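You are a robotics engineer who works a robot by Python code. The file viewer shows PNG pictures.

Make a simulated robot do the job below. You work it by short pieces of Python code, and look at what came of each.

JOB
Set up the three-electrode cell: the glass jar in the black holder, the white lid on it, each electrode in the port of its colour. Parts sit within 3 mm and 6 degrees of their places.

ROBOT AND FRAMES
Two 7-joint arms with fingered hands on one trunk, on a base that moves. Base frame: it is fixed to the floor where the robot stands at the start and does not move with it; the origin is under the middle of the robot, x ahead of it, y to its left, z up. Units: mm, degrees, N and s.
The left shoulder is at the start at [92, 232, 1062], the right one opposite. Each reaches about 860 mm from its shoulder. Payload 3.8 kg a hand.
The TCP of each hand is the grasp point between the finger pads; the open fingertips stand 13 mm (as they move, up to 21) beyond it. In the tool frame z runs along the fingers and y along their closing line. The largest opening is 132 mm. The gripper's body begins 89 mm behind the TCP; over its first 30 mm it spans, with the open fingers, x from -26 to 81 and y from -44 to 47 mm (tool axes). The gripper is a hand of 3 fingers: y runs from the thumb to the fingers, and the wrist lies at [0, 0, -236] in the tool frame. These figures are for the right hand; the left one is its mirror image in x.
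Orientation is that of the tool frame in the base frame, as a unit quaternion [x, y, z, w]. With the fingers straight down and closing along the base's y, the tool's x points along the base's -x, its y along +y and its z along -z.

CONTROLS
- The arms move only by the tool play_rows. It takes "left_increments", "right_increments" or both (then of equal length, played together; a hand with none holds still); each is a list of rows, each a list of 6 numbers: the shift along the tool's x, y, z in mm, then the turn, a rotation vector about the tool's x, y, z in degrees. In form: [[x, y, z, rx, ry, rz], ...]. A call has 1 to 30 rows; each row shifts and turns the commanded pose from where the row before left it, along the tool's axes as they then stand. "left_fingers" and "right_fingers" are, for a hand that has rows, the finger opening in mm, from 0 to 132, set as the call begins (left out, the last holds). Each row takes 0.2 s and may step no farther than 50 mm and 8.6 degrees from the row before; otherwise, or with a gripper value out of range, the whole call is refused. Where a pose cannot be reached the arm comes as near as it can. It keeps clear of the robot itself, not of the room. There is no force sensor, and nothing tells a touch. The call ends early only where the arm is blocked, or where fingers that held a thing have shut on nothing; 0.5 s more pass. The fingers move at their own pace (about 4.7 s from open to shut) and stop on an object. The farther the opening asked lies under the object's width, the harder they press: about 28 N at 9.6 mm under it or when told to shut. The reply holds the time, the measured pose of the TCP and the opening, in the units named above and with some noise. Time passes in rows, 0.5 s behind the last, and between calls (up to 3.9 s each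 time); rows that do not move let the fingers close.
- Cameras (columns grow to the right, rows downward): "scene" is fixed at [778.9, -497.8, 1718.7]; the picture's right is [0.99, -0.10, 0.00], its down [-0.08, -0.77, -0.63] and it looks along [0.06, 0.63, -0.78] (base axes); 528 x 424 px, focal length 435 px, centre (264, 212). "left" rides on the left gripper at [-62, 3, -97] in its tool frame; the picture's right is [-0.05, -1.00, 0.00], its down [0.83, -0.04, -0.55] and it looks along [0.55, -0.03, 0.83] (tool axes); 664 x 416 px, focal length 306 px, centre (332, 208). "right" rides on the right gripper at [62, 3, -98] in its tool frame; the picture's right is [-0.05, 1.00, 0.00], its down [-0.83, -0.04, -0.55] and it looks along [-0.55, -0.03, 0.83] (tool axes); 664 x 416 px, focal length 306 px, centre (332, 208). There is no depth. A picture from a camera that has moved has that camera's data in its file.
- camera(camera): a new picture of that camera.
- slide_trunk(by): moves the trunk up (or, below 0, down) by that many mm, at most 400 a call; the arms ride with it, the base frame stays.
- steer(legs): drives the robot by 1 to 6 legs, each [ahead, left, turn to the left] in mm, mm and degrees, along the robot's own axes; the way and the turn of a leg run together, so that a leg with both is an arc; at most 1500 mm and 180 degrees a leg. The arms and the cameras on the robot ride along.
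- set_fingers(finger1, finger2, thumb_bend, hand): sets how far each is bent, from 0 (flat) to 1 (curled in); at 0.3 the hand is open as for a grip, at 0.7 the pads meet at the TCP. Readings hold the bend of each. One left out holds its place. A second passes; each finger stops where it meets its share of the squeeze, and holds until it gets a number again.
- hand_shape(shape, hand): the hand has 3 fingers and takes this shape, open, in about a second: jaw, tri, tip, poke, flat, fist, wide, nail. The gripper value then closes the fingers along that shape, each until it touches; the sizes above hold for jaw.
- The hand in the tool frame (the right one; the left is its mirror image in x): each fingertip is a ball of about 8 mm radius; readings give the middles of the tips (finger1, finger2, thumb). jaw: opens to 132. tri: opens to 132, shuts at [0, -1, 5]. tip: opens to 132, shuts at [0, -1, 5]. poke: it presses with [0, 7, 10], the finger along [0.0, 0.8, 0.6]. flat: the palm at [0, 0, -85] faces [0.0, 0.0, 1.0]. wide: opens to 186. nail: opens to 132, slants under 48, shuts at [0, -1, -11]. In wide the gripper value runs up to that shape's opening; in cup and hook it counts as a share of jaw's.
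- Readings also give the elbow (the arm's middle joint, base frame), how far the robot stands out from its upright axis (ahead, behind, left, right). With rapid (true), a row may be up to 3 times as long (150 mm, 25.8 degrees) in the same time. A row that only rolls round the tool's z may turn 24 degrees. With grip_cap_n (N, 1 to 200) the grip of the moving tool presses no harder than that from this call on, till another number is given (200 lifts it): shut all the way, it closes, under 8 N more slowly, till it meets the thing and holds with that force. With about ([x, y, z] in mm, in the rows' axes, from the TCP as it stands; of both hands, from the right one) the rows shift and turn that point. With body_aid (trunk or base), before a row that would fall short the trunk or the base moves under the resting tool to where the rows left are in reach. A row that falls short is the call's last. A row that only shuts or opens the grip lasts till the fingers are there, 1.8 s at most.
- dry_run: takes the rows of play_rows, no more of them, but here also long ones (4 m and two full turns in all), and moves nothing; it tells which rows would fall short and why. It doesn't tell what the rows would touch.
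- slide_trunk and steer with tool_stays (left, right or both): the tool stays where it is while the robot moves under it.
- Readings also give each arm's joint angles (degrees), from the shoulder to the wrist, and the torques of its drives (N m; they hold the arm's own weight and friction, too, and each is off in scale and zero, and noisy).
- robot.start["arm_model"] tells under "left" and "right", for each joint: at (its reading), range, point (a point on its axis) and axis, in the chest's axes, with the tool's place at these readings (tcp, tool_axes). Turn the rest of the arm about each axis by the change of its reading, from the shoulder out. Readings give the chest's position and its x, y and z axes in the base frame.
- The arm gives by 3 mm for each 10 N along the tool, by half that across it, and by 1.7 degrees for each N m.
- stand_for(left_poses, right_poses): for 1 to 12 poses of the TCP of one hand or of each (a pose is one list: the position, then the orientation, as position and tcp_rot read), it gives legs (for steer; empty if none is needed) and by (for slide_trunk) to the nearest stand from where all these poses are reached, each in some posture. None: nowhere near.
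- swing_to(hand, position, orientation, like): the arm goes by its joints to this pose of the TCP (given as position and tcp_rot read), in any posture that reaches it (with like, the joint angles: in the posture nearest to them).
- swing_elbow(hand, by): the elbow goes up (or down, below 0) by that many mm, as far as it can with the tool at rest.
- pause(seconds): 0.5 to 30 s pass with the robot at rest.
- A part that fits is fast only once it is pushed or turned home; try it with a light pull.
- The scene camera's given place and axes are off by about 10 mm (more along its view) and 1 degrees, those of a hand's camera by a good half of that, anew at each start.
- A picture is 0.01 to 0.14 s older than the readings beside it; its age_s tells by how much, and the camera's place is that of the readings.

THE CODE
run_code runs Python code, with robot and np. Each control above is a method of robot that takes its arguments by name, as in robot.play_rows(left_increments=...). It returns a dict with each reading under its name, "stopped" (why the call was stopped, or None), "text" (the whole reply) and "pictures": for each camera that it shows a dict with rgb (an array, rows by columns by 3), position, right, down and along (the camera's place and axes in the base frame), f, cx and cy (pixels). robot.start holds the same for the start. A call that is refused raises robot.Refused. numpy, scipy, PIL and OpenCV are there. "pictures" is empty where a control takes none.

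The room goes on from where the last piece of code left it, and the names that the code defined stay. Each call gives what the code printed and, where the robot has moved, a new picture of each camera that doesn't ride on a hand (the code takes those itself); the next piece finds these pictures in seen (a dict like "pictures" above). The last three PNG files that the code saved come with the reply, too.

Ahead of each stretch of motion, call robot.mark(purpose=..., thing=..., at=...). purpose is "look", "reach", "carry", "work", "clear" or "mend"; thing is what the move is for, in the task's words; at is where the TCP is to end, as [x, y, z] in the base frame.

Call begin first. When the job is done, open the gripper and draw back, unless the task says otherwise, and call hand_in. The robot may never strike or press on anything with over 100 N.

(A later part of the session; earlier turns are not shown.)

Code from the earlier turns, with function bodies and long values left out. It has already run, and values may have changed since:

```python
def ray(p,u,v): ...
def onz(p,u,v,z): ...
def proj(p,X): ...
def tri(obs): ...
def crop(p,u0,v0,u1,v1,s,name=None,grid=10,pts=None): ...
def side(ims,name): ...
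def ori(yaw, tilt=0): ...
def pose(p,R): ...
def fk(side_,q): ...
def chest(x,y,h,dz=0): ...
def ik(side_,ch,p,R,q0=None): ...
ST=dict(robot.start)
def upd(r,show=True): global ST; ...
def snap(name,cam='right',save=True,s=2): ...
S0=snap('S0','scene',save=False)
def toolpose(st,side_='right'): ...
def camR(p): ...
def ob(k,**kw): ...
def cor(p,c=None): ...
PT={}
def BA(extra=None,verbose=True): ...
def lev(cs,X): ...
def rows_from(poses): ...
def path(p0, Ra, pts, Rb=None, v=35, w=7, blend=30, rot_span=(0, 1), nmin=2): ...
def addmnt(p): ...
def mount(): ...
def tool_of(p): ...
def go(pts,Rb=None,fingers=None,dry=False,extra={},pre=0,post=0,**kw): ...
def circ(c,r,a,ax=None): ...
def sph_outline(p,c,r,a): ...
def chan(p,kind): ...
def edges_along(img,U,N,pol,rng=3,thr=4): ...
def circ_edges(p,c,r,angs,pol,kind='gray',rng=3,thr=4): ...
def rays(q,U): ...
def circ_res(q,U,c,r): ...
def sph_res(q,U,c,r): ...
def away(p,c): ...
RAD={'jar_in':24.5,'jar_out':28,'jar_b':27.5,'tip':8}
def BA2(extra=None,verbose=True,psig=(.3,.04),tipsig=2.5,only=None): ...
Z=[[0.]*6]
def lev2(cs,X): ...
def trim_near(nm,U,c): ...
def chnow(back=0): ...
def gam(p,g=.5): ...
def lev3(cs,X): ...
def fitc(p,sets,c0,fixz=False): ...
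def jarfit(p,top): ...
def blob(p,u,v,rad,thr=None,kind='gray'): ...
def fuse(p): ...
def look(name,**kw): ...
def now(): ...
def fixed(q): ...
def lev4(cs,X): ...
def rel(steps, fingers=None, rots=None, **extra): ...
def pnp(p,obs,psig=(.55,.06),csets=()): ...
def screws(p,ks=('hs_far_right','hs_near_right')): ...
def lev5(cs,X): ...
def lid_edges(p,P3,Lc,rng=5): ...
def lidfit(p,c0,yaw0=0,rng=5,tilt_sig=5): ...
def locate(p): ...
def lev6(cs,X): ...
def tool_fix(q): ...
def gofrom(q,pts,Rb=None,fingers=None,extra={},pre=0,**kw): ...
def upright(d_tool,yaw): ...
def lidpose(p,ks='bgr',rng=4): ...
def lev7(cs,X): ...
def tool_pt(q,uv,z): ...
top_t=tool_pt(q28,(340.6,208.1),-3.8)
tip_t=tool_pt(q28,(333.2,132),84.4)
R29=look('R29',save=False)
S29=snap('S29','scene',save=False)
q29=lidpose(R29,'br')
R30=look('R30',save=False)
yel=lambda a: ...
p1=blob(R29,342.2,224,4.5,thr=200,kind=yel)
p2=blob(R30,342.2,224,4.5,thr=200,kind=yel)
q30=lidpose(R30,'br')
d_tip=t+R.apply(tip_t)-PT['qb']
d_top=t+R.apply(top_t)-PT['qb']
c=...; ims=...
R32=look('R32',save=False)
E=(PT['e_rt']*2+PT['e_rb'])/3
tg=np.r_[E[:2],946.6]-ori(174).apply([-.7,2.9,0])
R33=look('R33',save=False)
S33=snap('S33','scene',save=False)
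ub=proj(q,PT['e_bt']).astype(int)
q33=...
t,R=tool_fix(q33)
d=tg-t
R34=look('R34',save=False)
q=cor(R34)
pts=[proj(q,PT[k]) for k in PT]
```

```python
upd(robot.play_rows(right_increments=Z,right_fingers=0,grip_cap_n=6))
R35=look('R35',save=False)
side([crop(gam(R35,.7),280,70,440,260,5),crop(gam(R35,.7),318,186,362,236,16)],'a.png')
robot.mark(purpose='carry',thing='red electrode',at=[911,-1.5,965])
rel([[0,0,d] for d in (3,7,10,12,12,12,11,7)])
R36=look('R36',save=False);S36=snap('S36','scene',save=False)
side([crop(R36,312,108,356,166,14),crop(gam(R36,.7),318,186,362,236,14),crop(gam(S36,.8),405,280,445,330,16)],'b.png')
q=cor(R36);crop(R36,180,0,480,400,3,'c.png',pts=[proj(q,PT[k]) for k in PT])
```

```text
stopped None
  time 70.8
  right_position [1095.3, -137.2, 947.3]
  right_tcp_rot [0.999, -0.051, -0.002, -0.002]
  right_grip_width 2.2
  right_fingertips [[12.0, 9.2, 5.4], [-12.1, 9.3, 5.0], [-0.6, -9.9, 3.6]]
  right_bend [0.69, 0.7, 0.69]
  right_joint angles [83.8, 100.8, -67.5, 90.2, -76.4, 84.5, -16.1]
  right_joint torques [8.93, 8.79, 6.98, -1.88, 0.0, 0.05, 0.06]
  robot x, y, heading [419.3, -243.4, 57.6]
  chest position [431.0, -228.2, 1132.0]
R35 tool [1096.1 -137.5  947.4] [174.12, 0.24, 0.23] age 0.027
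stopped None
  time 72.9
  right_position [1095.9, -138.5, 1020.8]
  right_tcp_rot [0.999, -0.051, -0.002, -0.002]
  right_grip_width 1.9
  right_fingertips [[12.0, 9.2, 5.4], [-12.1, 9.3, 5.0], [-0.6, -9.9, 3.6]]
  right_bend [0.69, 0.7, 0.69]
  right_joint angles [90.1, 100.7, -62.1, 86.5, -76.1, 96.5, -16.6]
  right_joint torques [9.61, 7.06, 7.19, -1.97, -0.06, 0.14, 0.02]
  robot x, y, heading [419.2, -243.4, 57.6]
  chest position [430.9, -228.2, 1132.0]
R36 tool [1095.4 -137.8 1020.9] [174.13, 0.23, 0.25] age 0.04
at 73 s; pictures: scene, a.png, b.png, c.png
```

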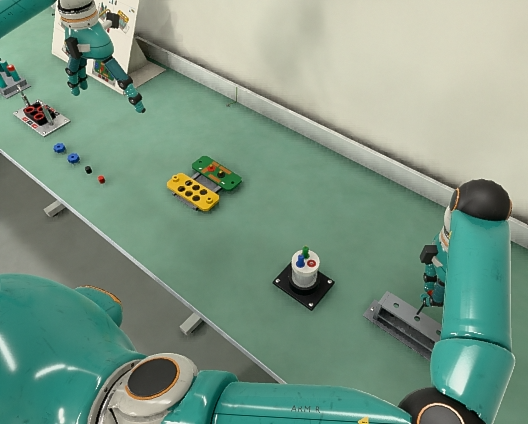

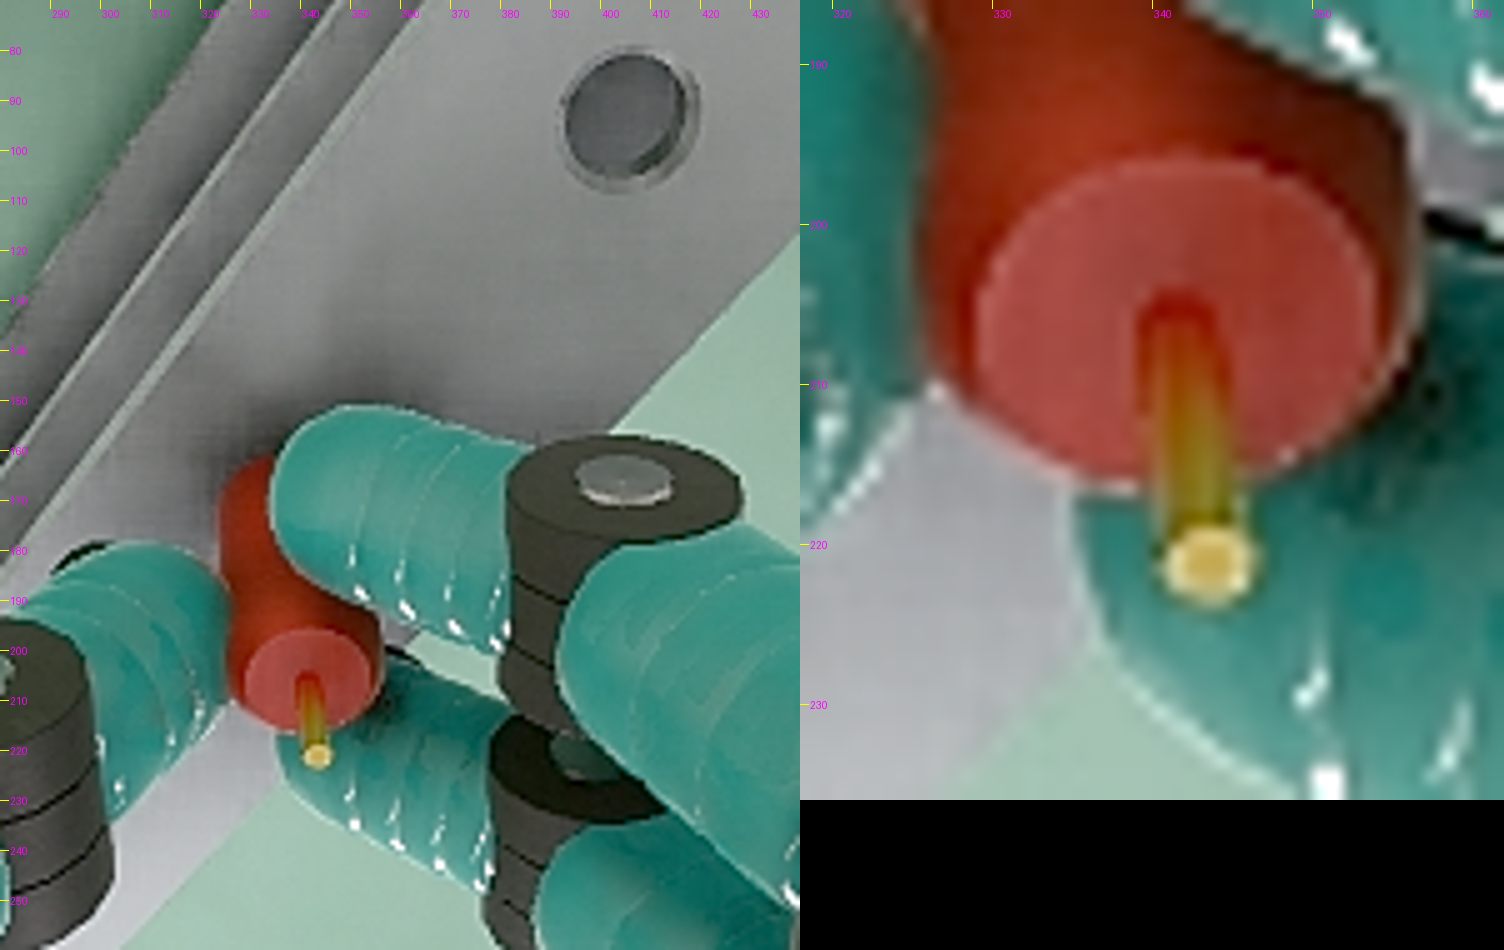

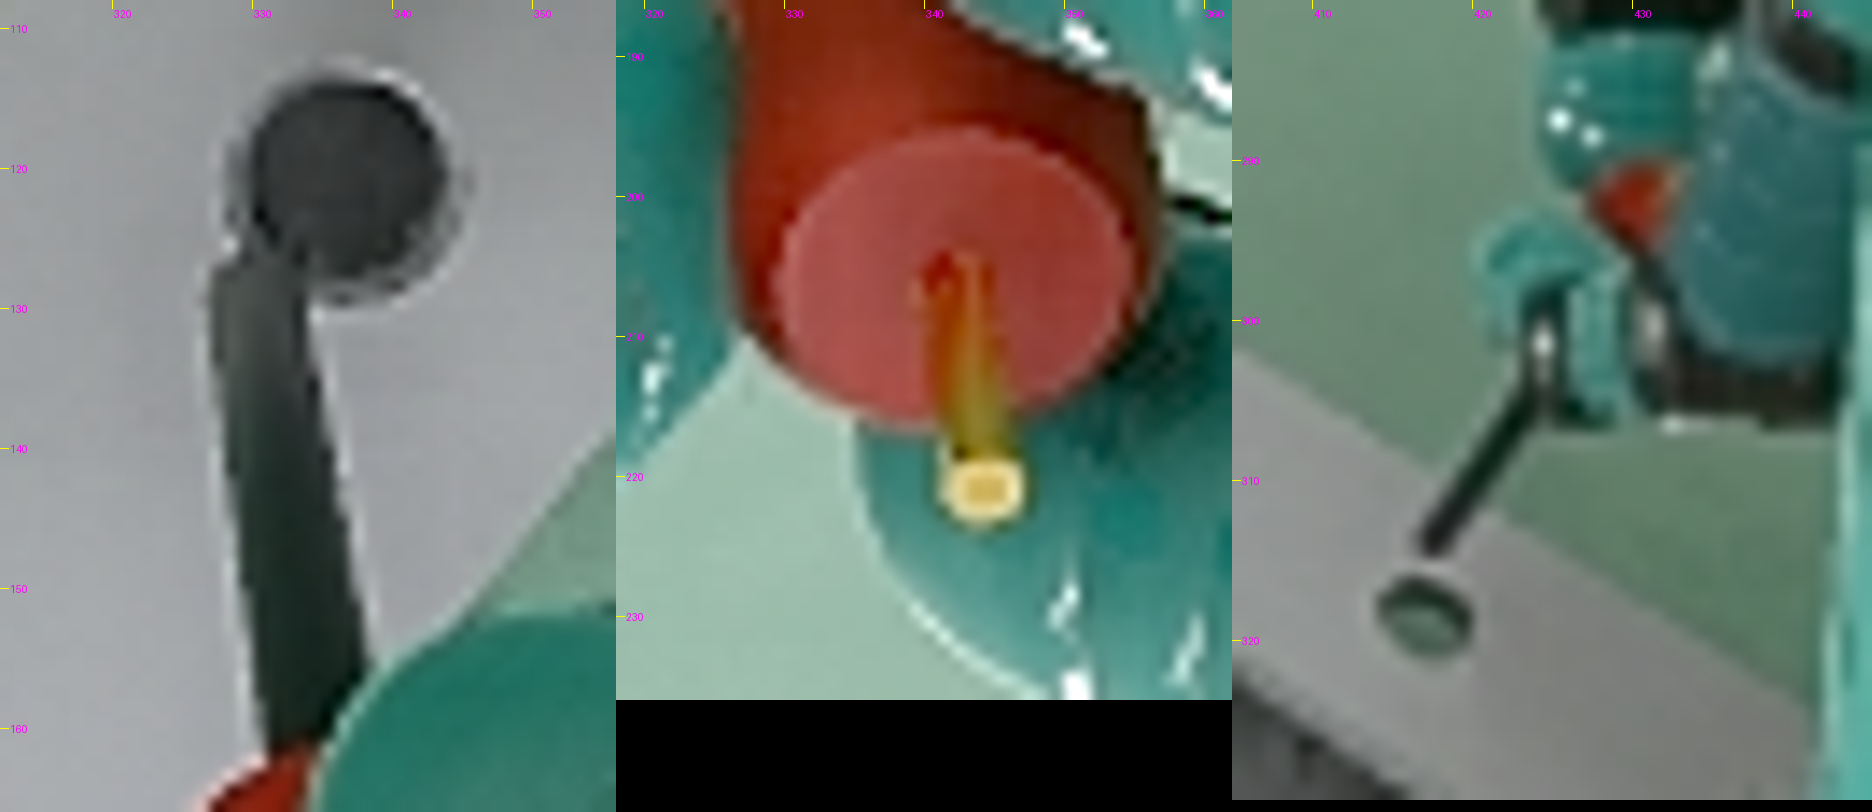

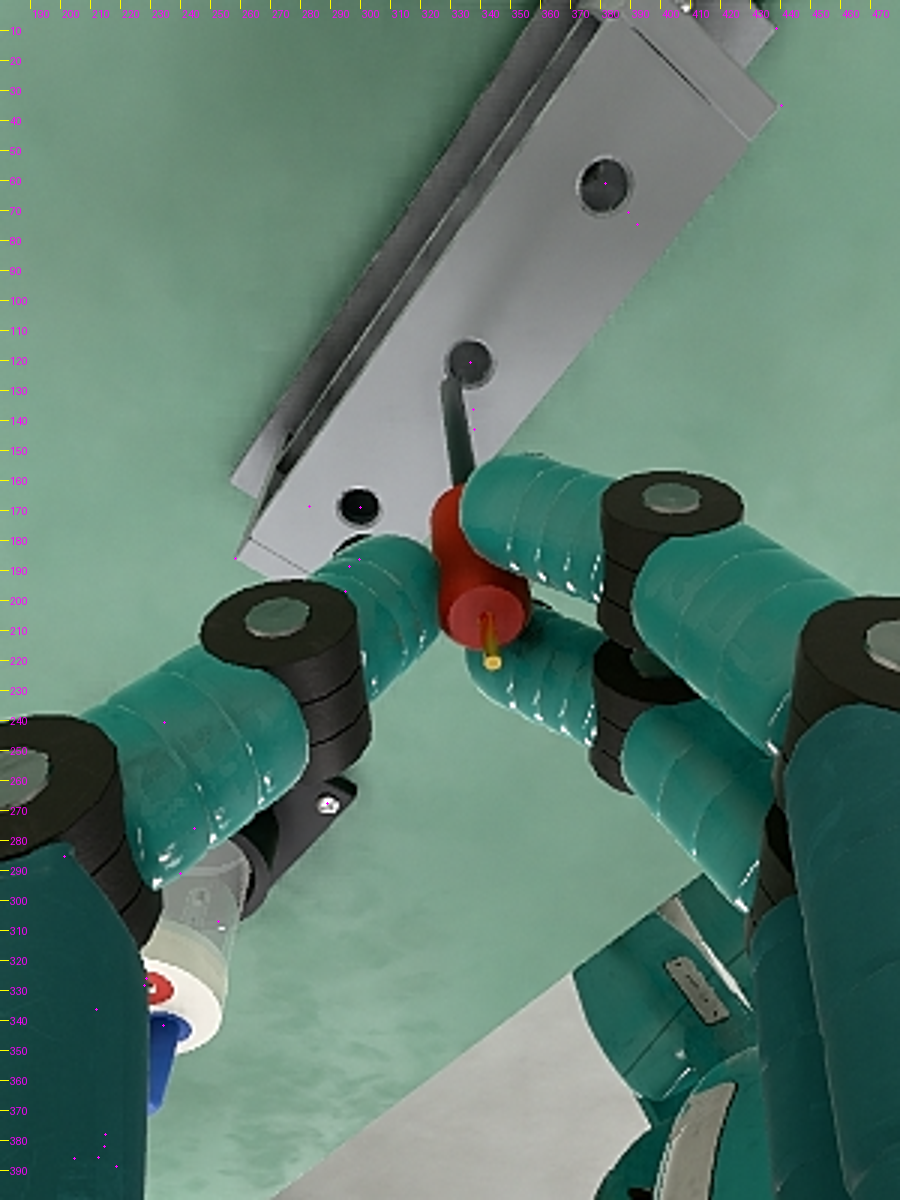

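```python
q36=pnp(R36,{'e_rb':(336.6,121.2),'e_gb':(381.4,61.8),'e_bb':(299.6,169),'hs_near_right':blob(R36,289.5,268,6)})
t,R=tool_fix(q36);print(t);qs=cor(S36)
print('hole in scene',proj(qs,PT['e_rb']),'seen (417.1,318.6)')
X,e=tri([(q36,330.4,128.3),(qs,417.4,314.2)]);print(R.inv().apply(X-t),e)
top_t=tool_pt(q36,(342,205.6),-3.1);tip_t=tool_pt(q36,(330.4,128.3),85.1);print(top_t,tip_t,np.degrees((tip_t-top_t)[:2]/88),proj(qs,t+R.apply(tip_t)))
Rr_=upright(tip_t-top_t,174);tg=PT['qr']+[0,0,4.5]-Rr_.apply(tip_t);print(tg)
gofrom(q36,[t+[-8,5,26],tg+[2,-1.5,18],tg],Rr_,v=26,blend=14,rot_span=(.1,.9))
R37=look('R37',save=False);S37=snap('S37','scene',save=False)
side([crop(R37,240,10,420,250,4),crop(gam(S37,.8),285,215,330,280,15)],'a.png')
side([crop(R37,305,105,360,160,16),crop(gam(R37,.7),318,186,362,236,16)],'b.png')
```

```text
pnp [0.24, -0.05, 0.06, 0.06, -0.04, 0.05] cost 17.4
[1095.5 -138.  1020.7]
hole in scene [417.  318.5] seen (417.1,318.6)
[-0.5 -0.9 88.4] [array([ 0.1, -0.1]), array([-0., -0.])]
[ 0.2  3.5 -3.1] [ 0.6 -0.9 85.1] [ 0.3 -2.8] [418.4 313.4]
[ 910.3   -1.  1029.8]
13 rows from [1095.5 -138.  1020.7]
stopped None
  time 75.7
  right_position [910.1, -1.9, 1028.0]
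  right_tcp_rot [0.998, -0.051, -0.001, 0.026]
  right_grip_width 1.9
  right_fingertips [[12.0, 9.2, 5.4], [-12.1, 9.3, 5.0], [-0.6, -9.9, 3.6]]
  right_bend [0.69, 0.7, 0.69]
  right_joint angles [101.3, 78.2, -60.5, 102.4, -76.1, 103.8, 23.3]
  right_joint torques [12.82, 5.45, 7.16, -1.45, -0.01, 0.05, 0.02]
  robot x, y, heading [419.3, -243.4, 57.6]
  chest position [431.6, -227.0, 1130.9]
R37 tool [ 909.7   -0.8 1027.8] [174.13, 0.35, -2.95] age 0.051
at 76 s; pictures: scene, a.png, b.png
```

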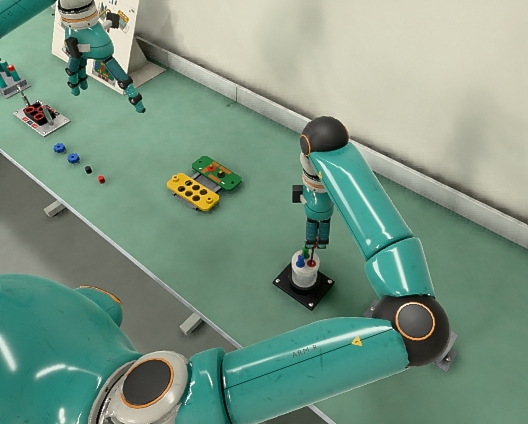

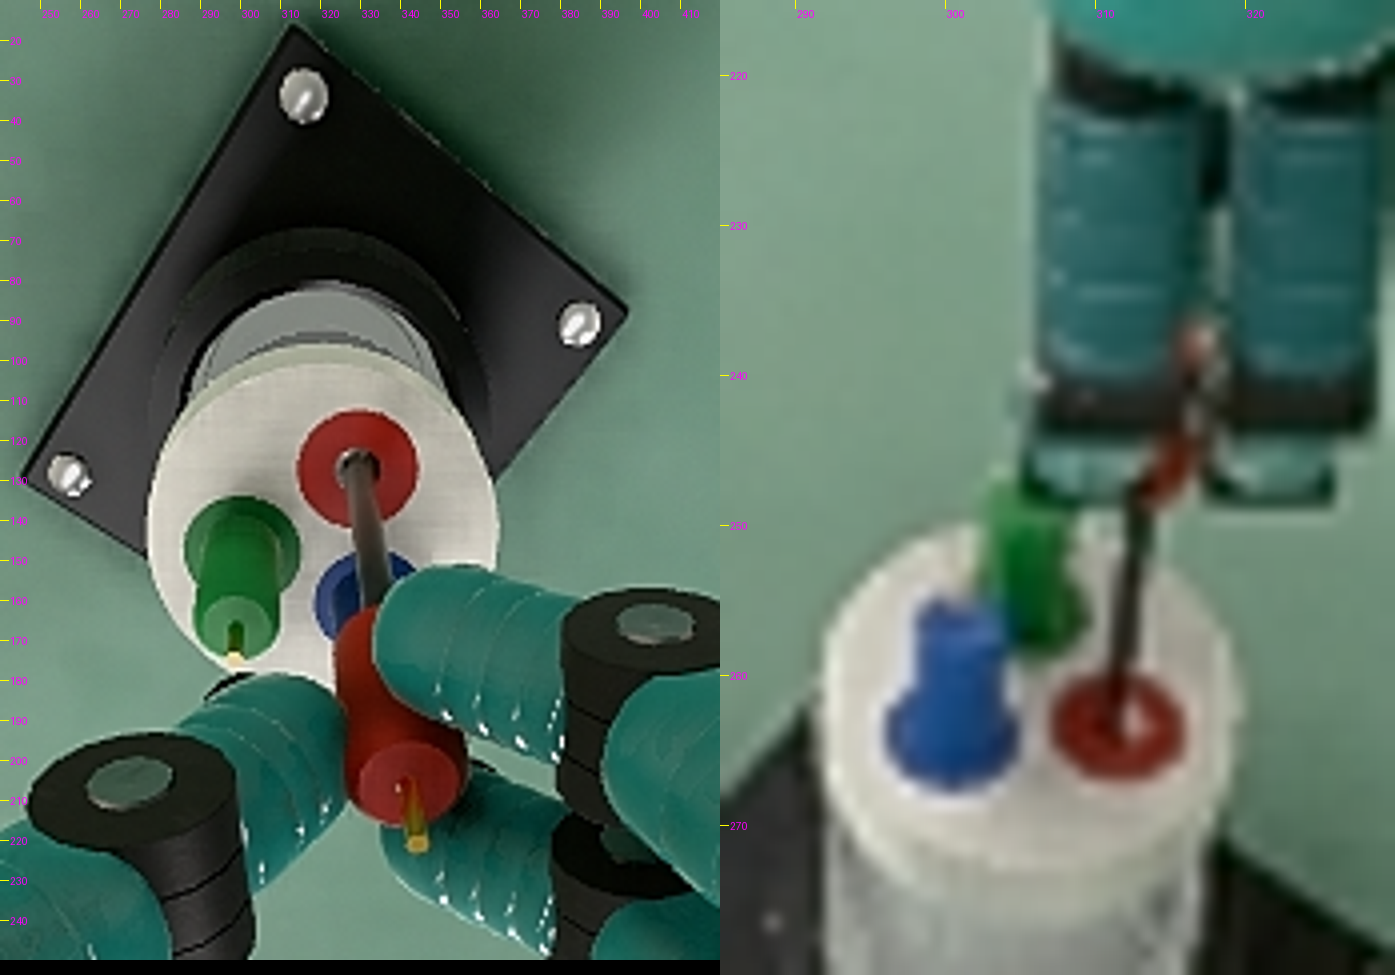

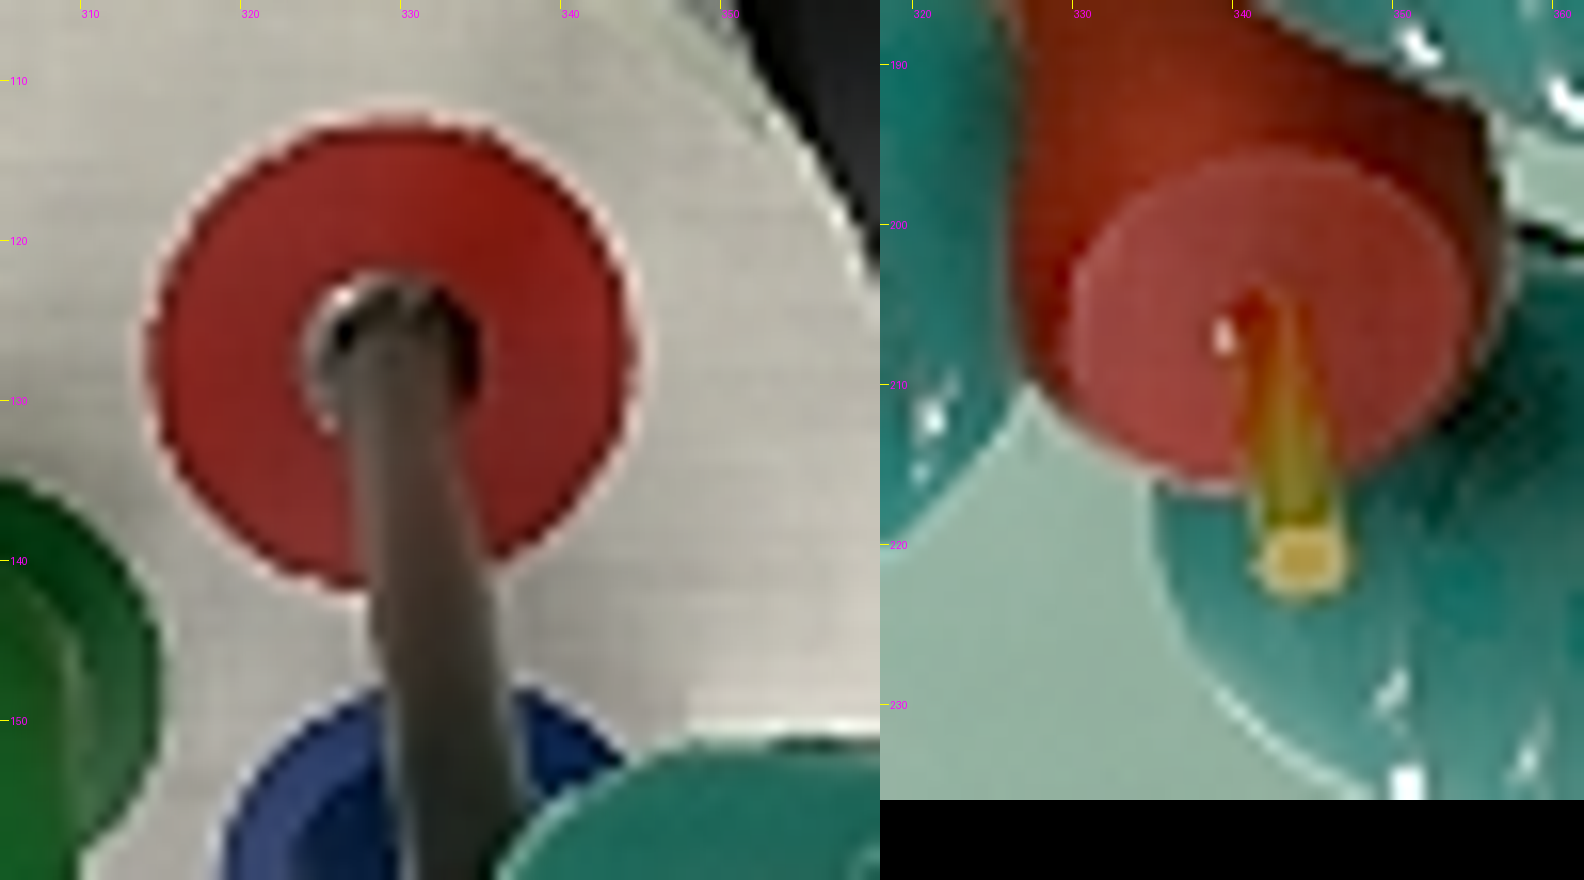

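```python
tip_t=tool_pt(q36,(330.4,128.3),87.5)
def lidpose2(p):
    c=PT['qr']
    for it in range(2):
        e=circ_edges(p,c,RAD['ring'],np.arange(0,360,12),+1,'min',rng=4 if it==0 else 1.5,thr=20);c,_=fitc(p,[(e,RAD['ring'])],c,True)
    e=e[abs(circ_res(cor(p),e,c,RAD['ring']))<.7]
    return pnp(p,screws(p,('hs_far_right','hs_near_right','hs_far_left')),csets=[(e,PT['qr'],RAD['ring'])])
q37=lidpose2(R37);t,R=tool_fix(q37);d_tip=t+R.apply(tip_t)-PT['qr'];d_top=t+R.apply(top_t)-PT['qr'];print(t,d_tip,d_top)
assert np.linalg.norm(d_tip[:2])<1.5
rel([np.r_[-d_tip[:2]*.6,-1],[0,0,-2],[0,0,-3],[0,0,-4],[0,0,-4]])
R38=look('R38',save=False)
p1=blob(R37,344.4,221,4.5,thr=140,kind=yel);p2=blob(R38,344.4,221,4.5,thr=140,kind=yel);print(p1,p2)
q38=lidpose2(R38);t,R=tool_fix(q38);d_tip=t+R.apply(tip_t)-PT['qr'];d_top=t+R.apply(top_t)-PT['qr'];print(d_tip,d_top)
ims=[crop(R38,270,70,390,250,5)]
if np.hypot(*np.subtract(p1,p2))<2:
    c=-(d_tip+d_top)[:2]/2*.6;dz=-(d_top[2]-28.3)+10;print(c,dz)
    rel([np.r_[c*a,dz*b] for a,b in zip([.5,.5,0,0,0,0],[.14,.2,.22,.21,.15,.08])])
    R39=look('R39',save=False);S39=snap('S39','scene',save=False);print(blob(R39,344.4,221,4.5,thr=140,kind=yel))
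    ims+=[crop(R39,240,70,400,270,5),crop(S39,285,225,330,295,12)]
side(ims,'a.png')
```

```text
pnp [0.3, -0.95, 0.35, -0.04, 0.03, 0.01] cost 6.4
[ 910.1   -1.3 1027.1] [-0.8 -0.5 -0.5] [-0.2 -0.3 90.2]
stopped None
  time 77.0
  right_position [910.4, -0.2, 1014.9]
  right_tcp_rot [0.998, -0.051, -0.002, 0.026]
  right_grip_width 1.9
  right_fingertips [[12.0, 9.2, 5.4], [-12.1, 9.3, 5.0], [-0.6, -9.9, 3.6]]
  right_bend [0.69, 0.7, 0.69]
  right_joint angles [99.9, 78.1, -60.9, 102.9, -77.0, 102.4, 23.2]
  right_joint torques [12.84, 5.13, 6.99, -1.25, -0.01, 0.05, 0.08]
  robot x, y, heading [419.3, -243.4, 57.6]
  chest position [431.6, -226.9, 1130.9]
R38 tool [ 910.7    0.8 1015.2] [174.06, 0.34, -2.97] age 0.049
(344.41, 220.77) (343.84, 220.7)
pnp [0.71, -0.62, 0.16, -0.04, 0.03, 0.02] cost 5.5
[  0.    0.7 -12.8] [ 0.6  1.  77.9]
[-0.2 -0.5] -39.586953141062125
stopped None
  time 78.5
  right_position [910.1, -0.6, 975.9]
  right_tcp_rot [0.998, -0.051, -0.002, 0.026]
  right_grip_width 1.9
  right_fingertips [[12.0, 9.2, 5.4], [-12.1, 9.3, 5.0], [-0.6, -9.9, 3.6]]
  right_bend [0.69, 0.7, 0.69]
  right_joint angles [95.4, 78.4, -61.9, 105.4, -79.9, 97.8, 23.5]
  right_joint torques [12.67, 6.69, 6.97, -1.07, -0.01, 0.12, 0.08]
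  robot x, y, heading [419.2, -243.4, 57.6]
  chest position [431.6, -227.0, 1130.9]
R39 tool [911.   -0.9 975.6] [174.12, 0.38, -2.99] age 0.046
(344.76, 219.42)
at 79 s; pictures: scene, a.png
```

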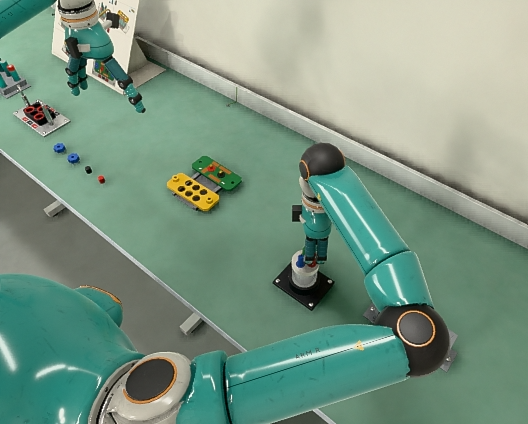

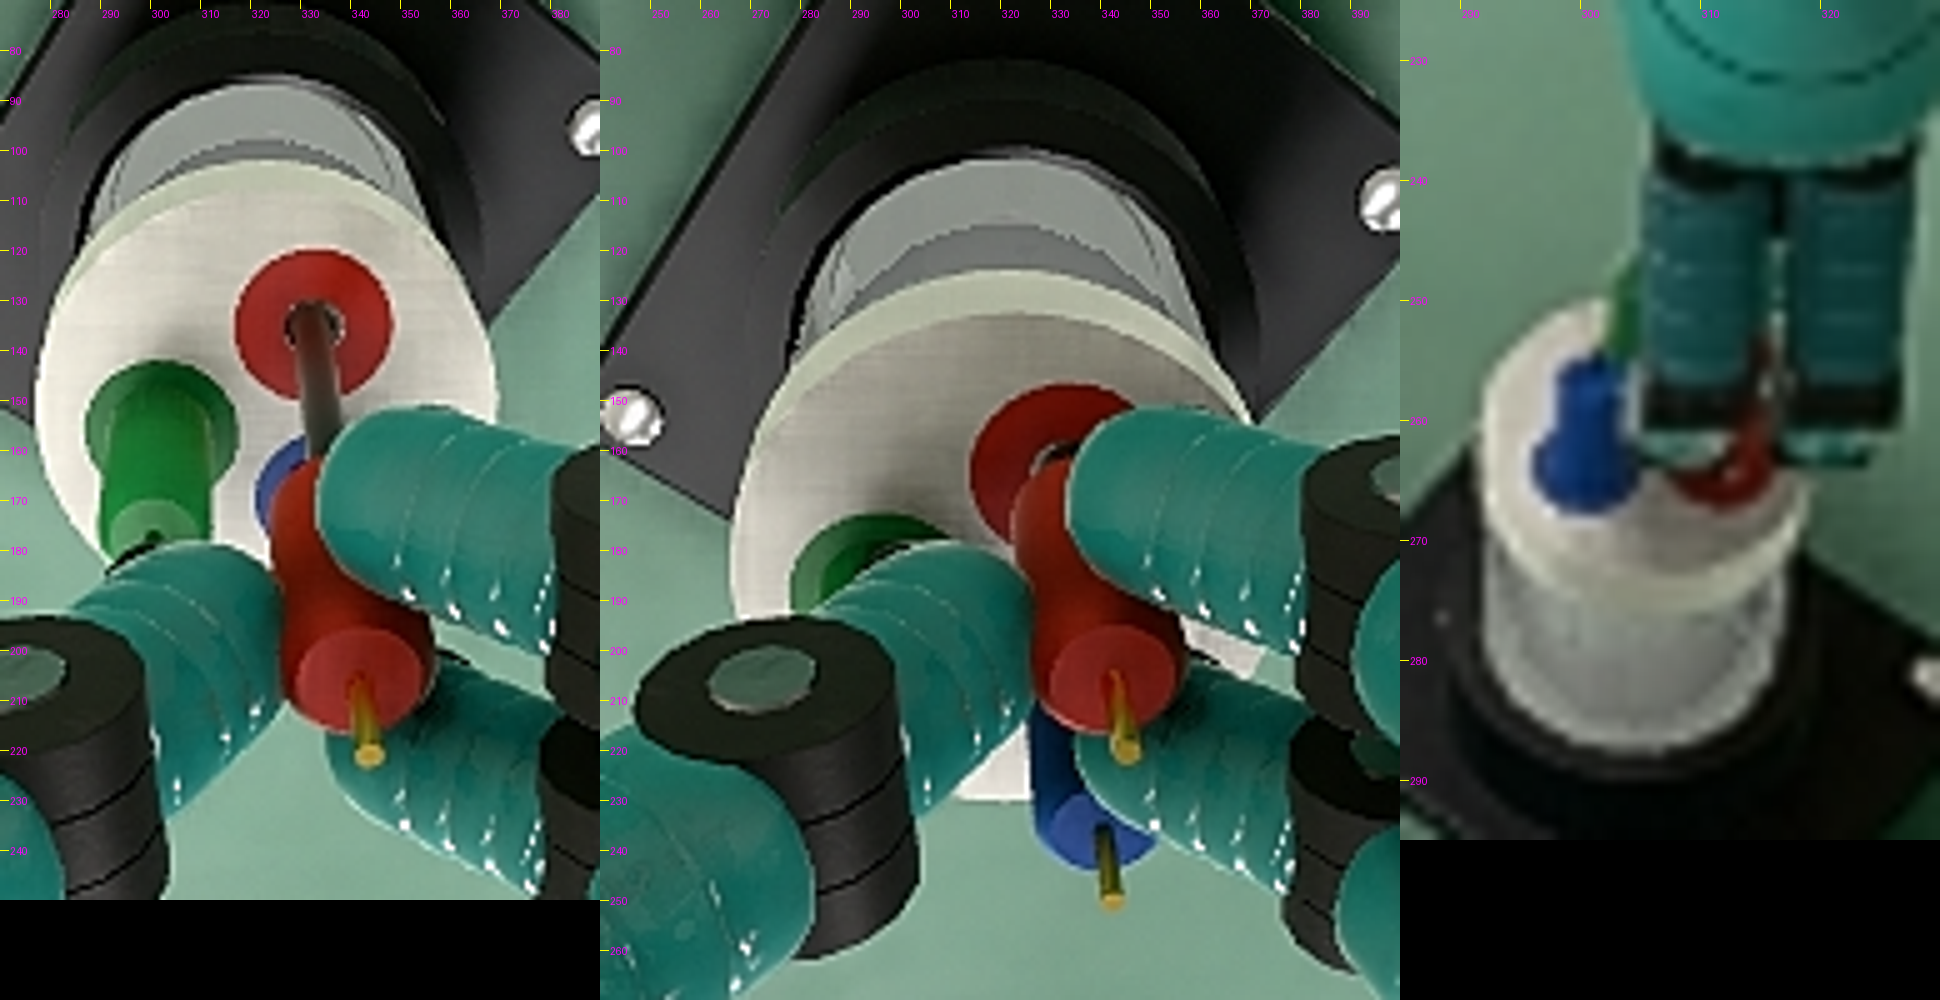

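```python
rel([[0,0,-3],[0,0,-3],[0,0,-2.5],[0,0,-1.5]])
R40=look('R40',save=False);S40=snap('S40','scene',save=False);print(blob(R40,344.4,221,4.5,thr=140,kind=yel))
side([crop(R40,240,70,400,290,4),crop(S40,285,225,330,295,12)],'a.png')
```

```text
stopped None
  time 79.6
  right_position [910.5, -1.3, 965.3]
  right_tcp_rot [0.998, -0.051, -0.002, 0.026]
  right_grip_width 1.9
  right_fingertips [[12.0, 9.2, 5.4], [-12.1, 9.3, 5.0], [-0.6, -9.9, 3.6]]
  right_bend [0.69, 0.7, 0.69]
  right_joint angles [94.4, 78.1, -62.3, 105.6, -80.8, 96.7, 23.5]
  right_joint torques [12.28, 5.7, 6.9, -1.08, -0.02, 0.05, 0.08]
  robot x, y, heading [419.2, -243.4, 57.6]
  chest position [431.6, -227.0, 1130.9]
R40 tool [910.6  -0.8 965.4] [174.12, 0.31, -2.92] age 0.027
(344.97, 219.8)
at 80 s; pictures: scene, a.png
```

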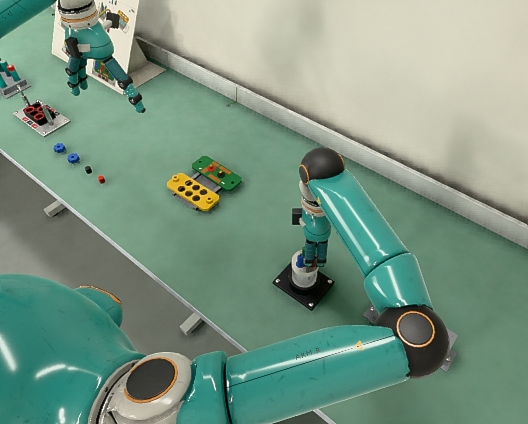

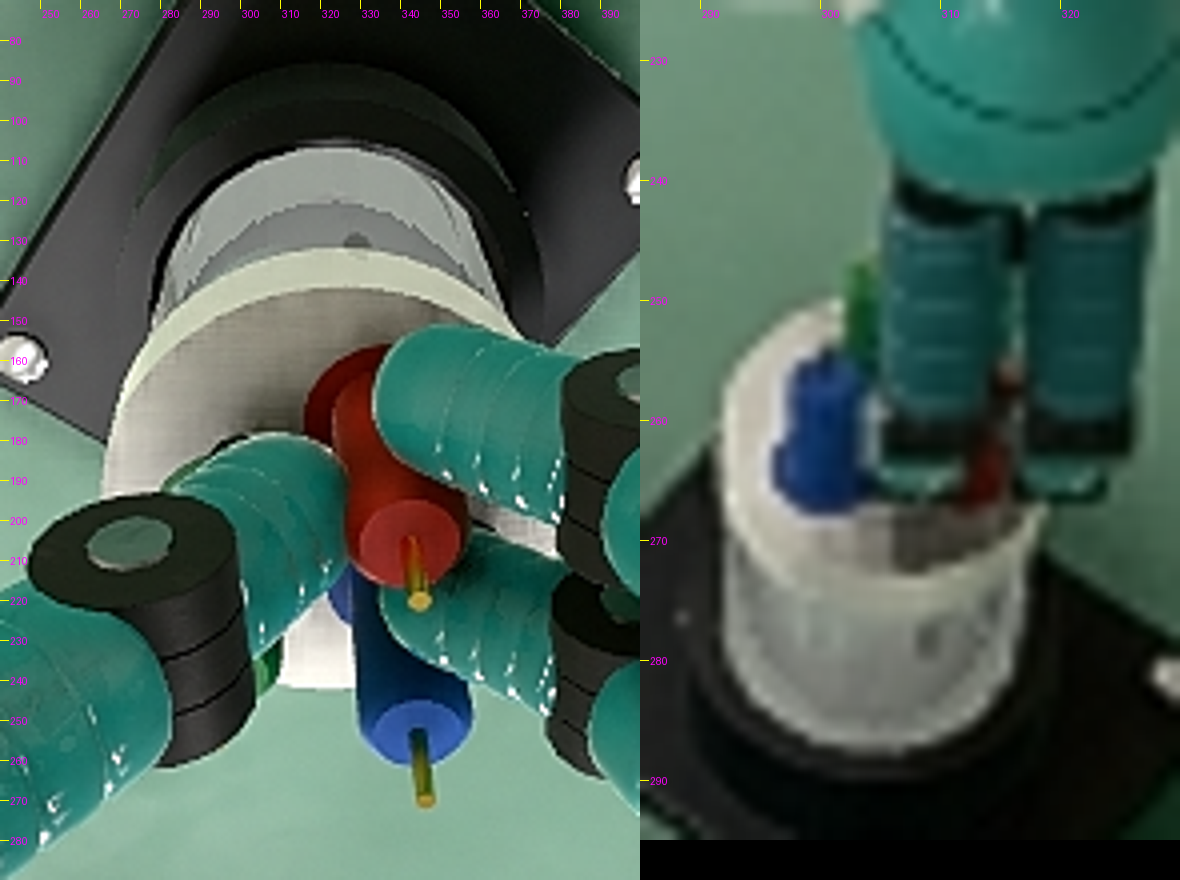

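```python
robot.mark(purpose='clear',thing='red electrode',at=[1010,-15,1070])
rel([[0,0,0],[0,0,0],[0,0,0],[2,0,2],[1,0,8],[1,0,14],[2,0,14],[2,0,8]],fingers=24,grip_cap_n=12)
R41=look('R41',save=False)
assert ST['right_grip_width']>16
go([[940,-5,1045],[1010,-15,1070]],ori(170),fingers=80,v=25,blend=25)
R42=look('R42',save=False);S42=snap('S42','scene',save=False)
side([crop(R41,240,60,410,240,5),crop(R42,270,130,400,290,6)],'a.png')
crop(S42,270,235,345,315,10,'b.png')
```

```text
stopped None
  time 82.5
  right_position [917.7, -0.9, 1011.6]
  right_tcp_rot [0.998, -0.052, -0.002, 0.025]
  right_grip_width 23.3
  right_fingertips [[11.5, 19.9, 4.5], [-12.1, 20.2, 4.8], [-0.4, -20.8, 3.8]]
  right_bend [0.63, 0.63, 0.63]
  right_joint angles [98.5, 78.5, -60.1, 102.3, -77.8, 102.2, 21.9]
  right_joint torques [13.02, 5.8, 6.9, -1.5, -0.01, 0.18, 0.05]
  robot x, y, heading [419.2, -243.4, 57.6]
  chest position [431.5, -227.0, 1131.0]
R41 tool [ 917.5   -0.9 1011. ] [174.09, 0.39, -2.87] age 0.048
6 rows
stopped None
  time 84.1
  right_position [1011.0, -12.8, 1071.3]
  right_tcp_rot [0.996, -0.085, -0.001, 0.002]
  right_grip_width 79.5
  right_fingertips [[12.0, 47.1, 4.7], [-12.2, 48.5, 5.4], [0.0, -48.5, 5.2]]
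  right_bend [0.46, 0.46, 0.47]
  right_joint angles [102.7, 81.6, -59.3, 84.6, -79.7, 107.8, 6.8]
  right_joint torques [13.33, 5.09, 6.4, -1.22, -0.1, 0.13, 0.13]
  robot x, y, heading [419.2, -243.4, 57.6]
  chest position [431.6, -227.0, 1131.3]
["right joints allow a turn about the tool's z of: [160.0, -180.0]"]
R42 tool [1011.5  -12.7 1071.2] [170.24, 0.15, -0.25] age 0.035
at 84 s; pictures: scene, a.png, b.png
```

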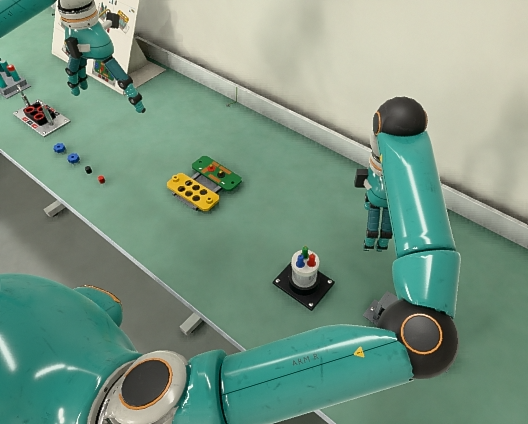

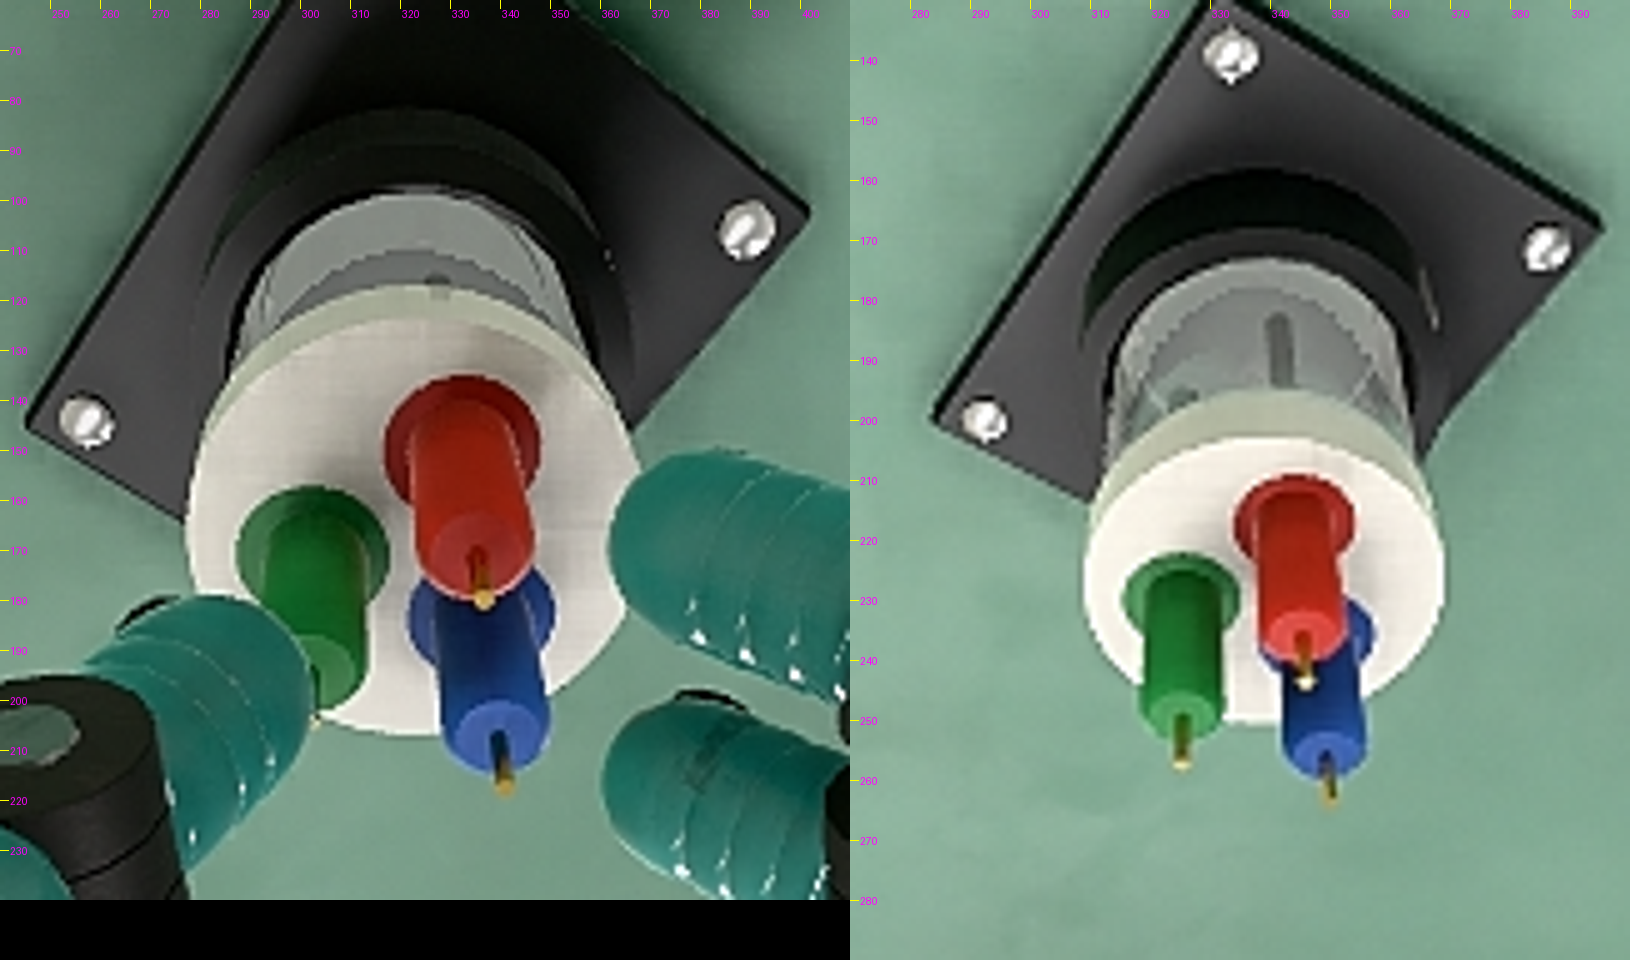

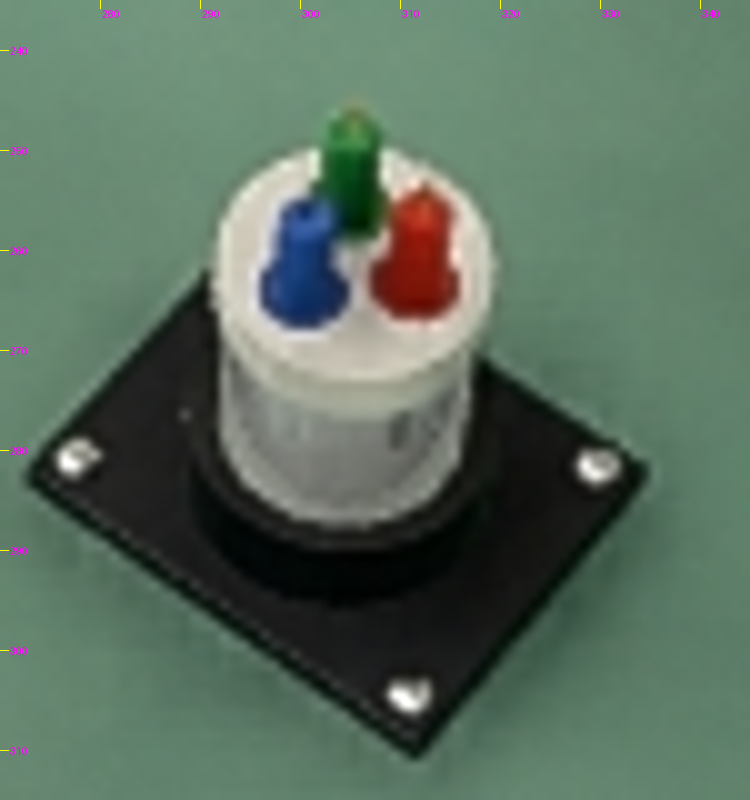

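```python
q41=lidpose2(R41);q42=pnp(R42,screws(R42,('hs_far_right','hs_near_right','hs_far_left')));qs=cor(S42)
for k,(a_,b_,c_) in dict(r=((335.6,170.4),(345.3,236),(312.3,256.6)),g=((302.8,193.6),(325.3,249.3),(305.2,248.6)),b=((339.6,206.5),(349.2,255.6),(300.5,257.3))).items():
    X,e=tri([(q41,*a_),(q42,*b_),(qs,*c_)]);print(k,'head top minus port (seated: 0,0,28.4)',X-PT['q'+k],e)
Lc=np.mean([PT['q'+k] for k in 'bgr'],0);a=away(R42,Lc)+180
e=circ_edges(q42,Lc,29,a+np.arange(-120,121,8),-1,'min',rng=2);c,rms=fitc(q42,[(e,29.03)],Lc,True);print('lid vs holder',c-PT['holdtop'],rms)
side([crop(S0,0,0,528,424,2,grid=0),crop(S42,0,0,528,424,2,grid=0)],'a.png')
```

```text
pnp [0.58, -1.4, 0.09, -0.05, 0.01, 0.0] cost 9.8
pnp [1.05, -0.88, 0.29, 0.06, 0.07, 0.01] cost 7.6
r head top minus port (seated: 0,0,28.4) [-0.8  0.2 26.4] [array([-0.2,  0.7]), array([ 0.4, -0.6]), array([-0. , -0.1])]
g head top minus port (seated: 0,0,28.4) [-1.2 -0.1 26.6] [array([-0.7,  1. ]), array([ 0.3, -0.4]), array([0.1, 0.1])]
b head top minus port (seated: 0,0,28.4) [-1.4  0.1 25.8] [array([-0.3,  0.7]), array([ 0.3, -0.5]), array([ 0. , -0.1])]
lid vs holder [ 0.2  1.4 57.8] 0.31
at 84 s; pictures: none, as the robot has not moved
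```

View /workdir/runs/start0/a.png

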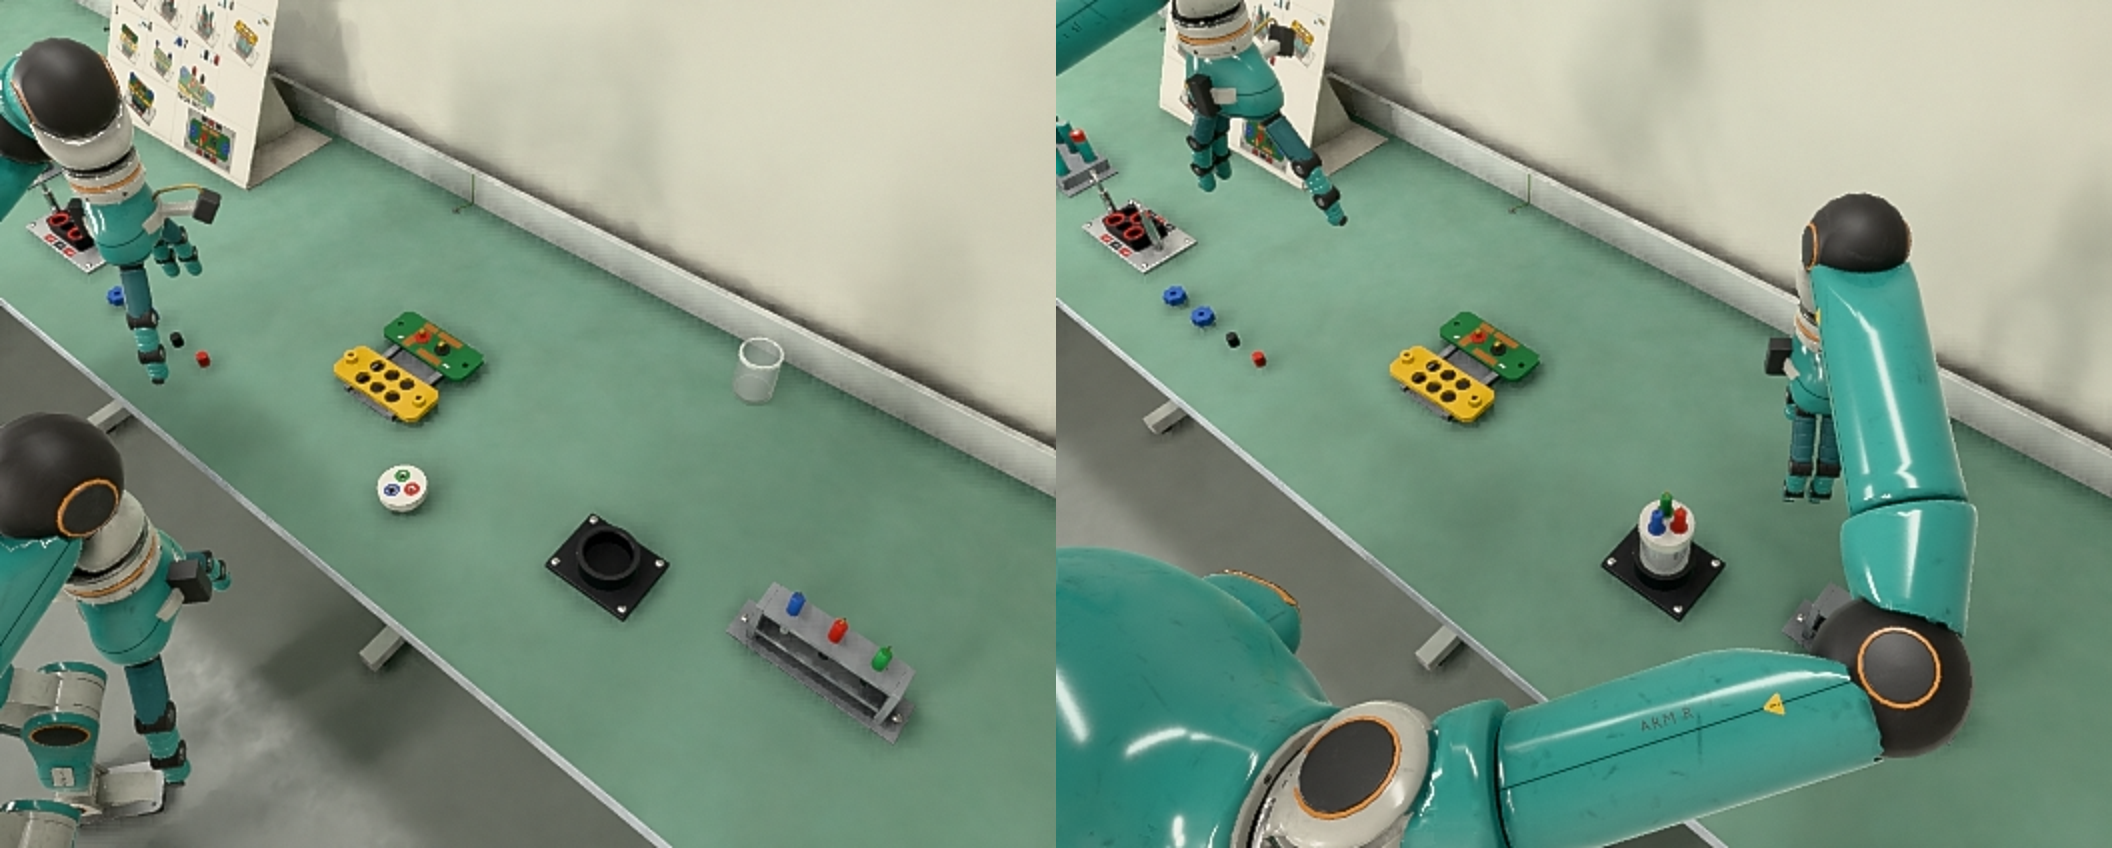

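Request:
hand_in()

```text
Handed in.
```

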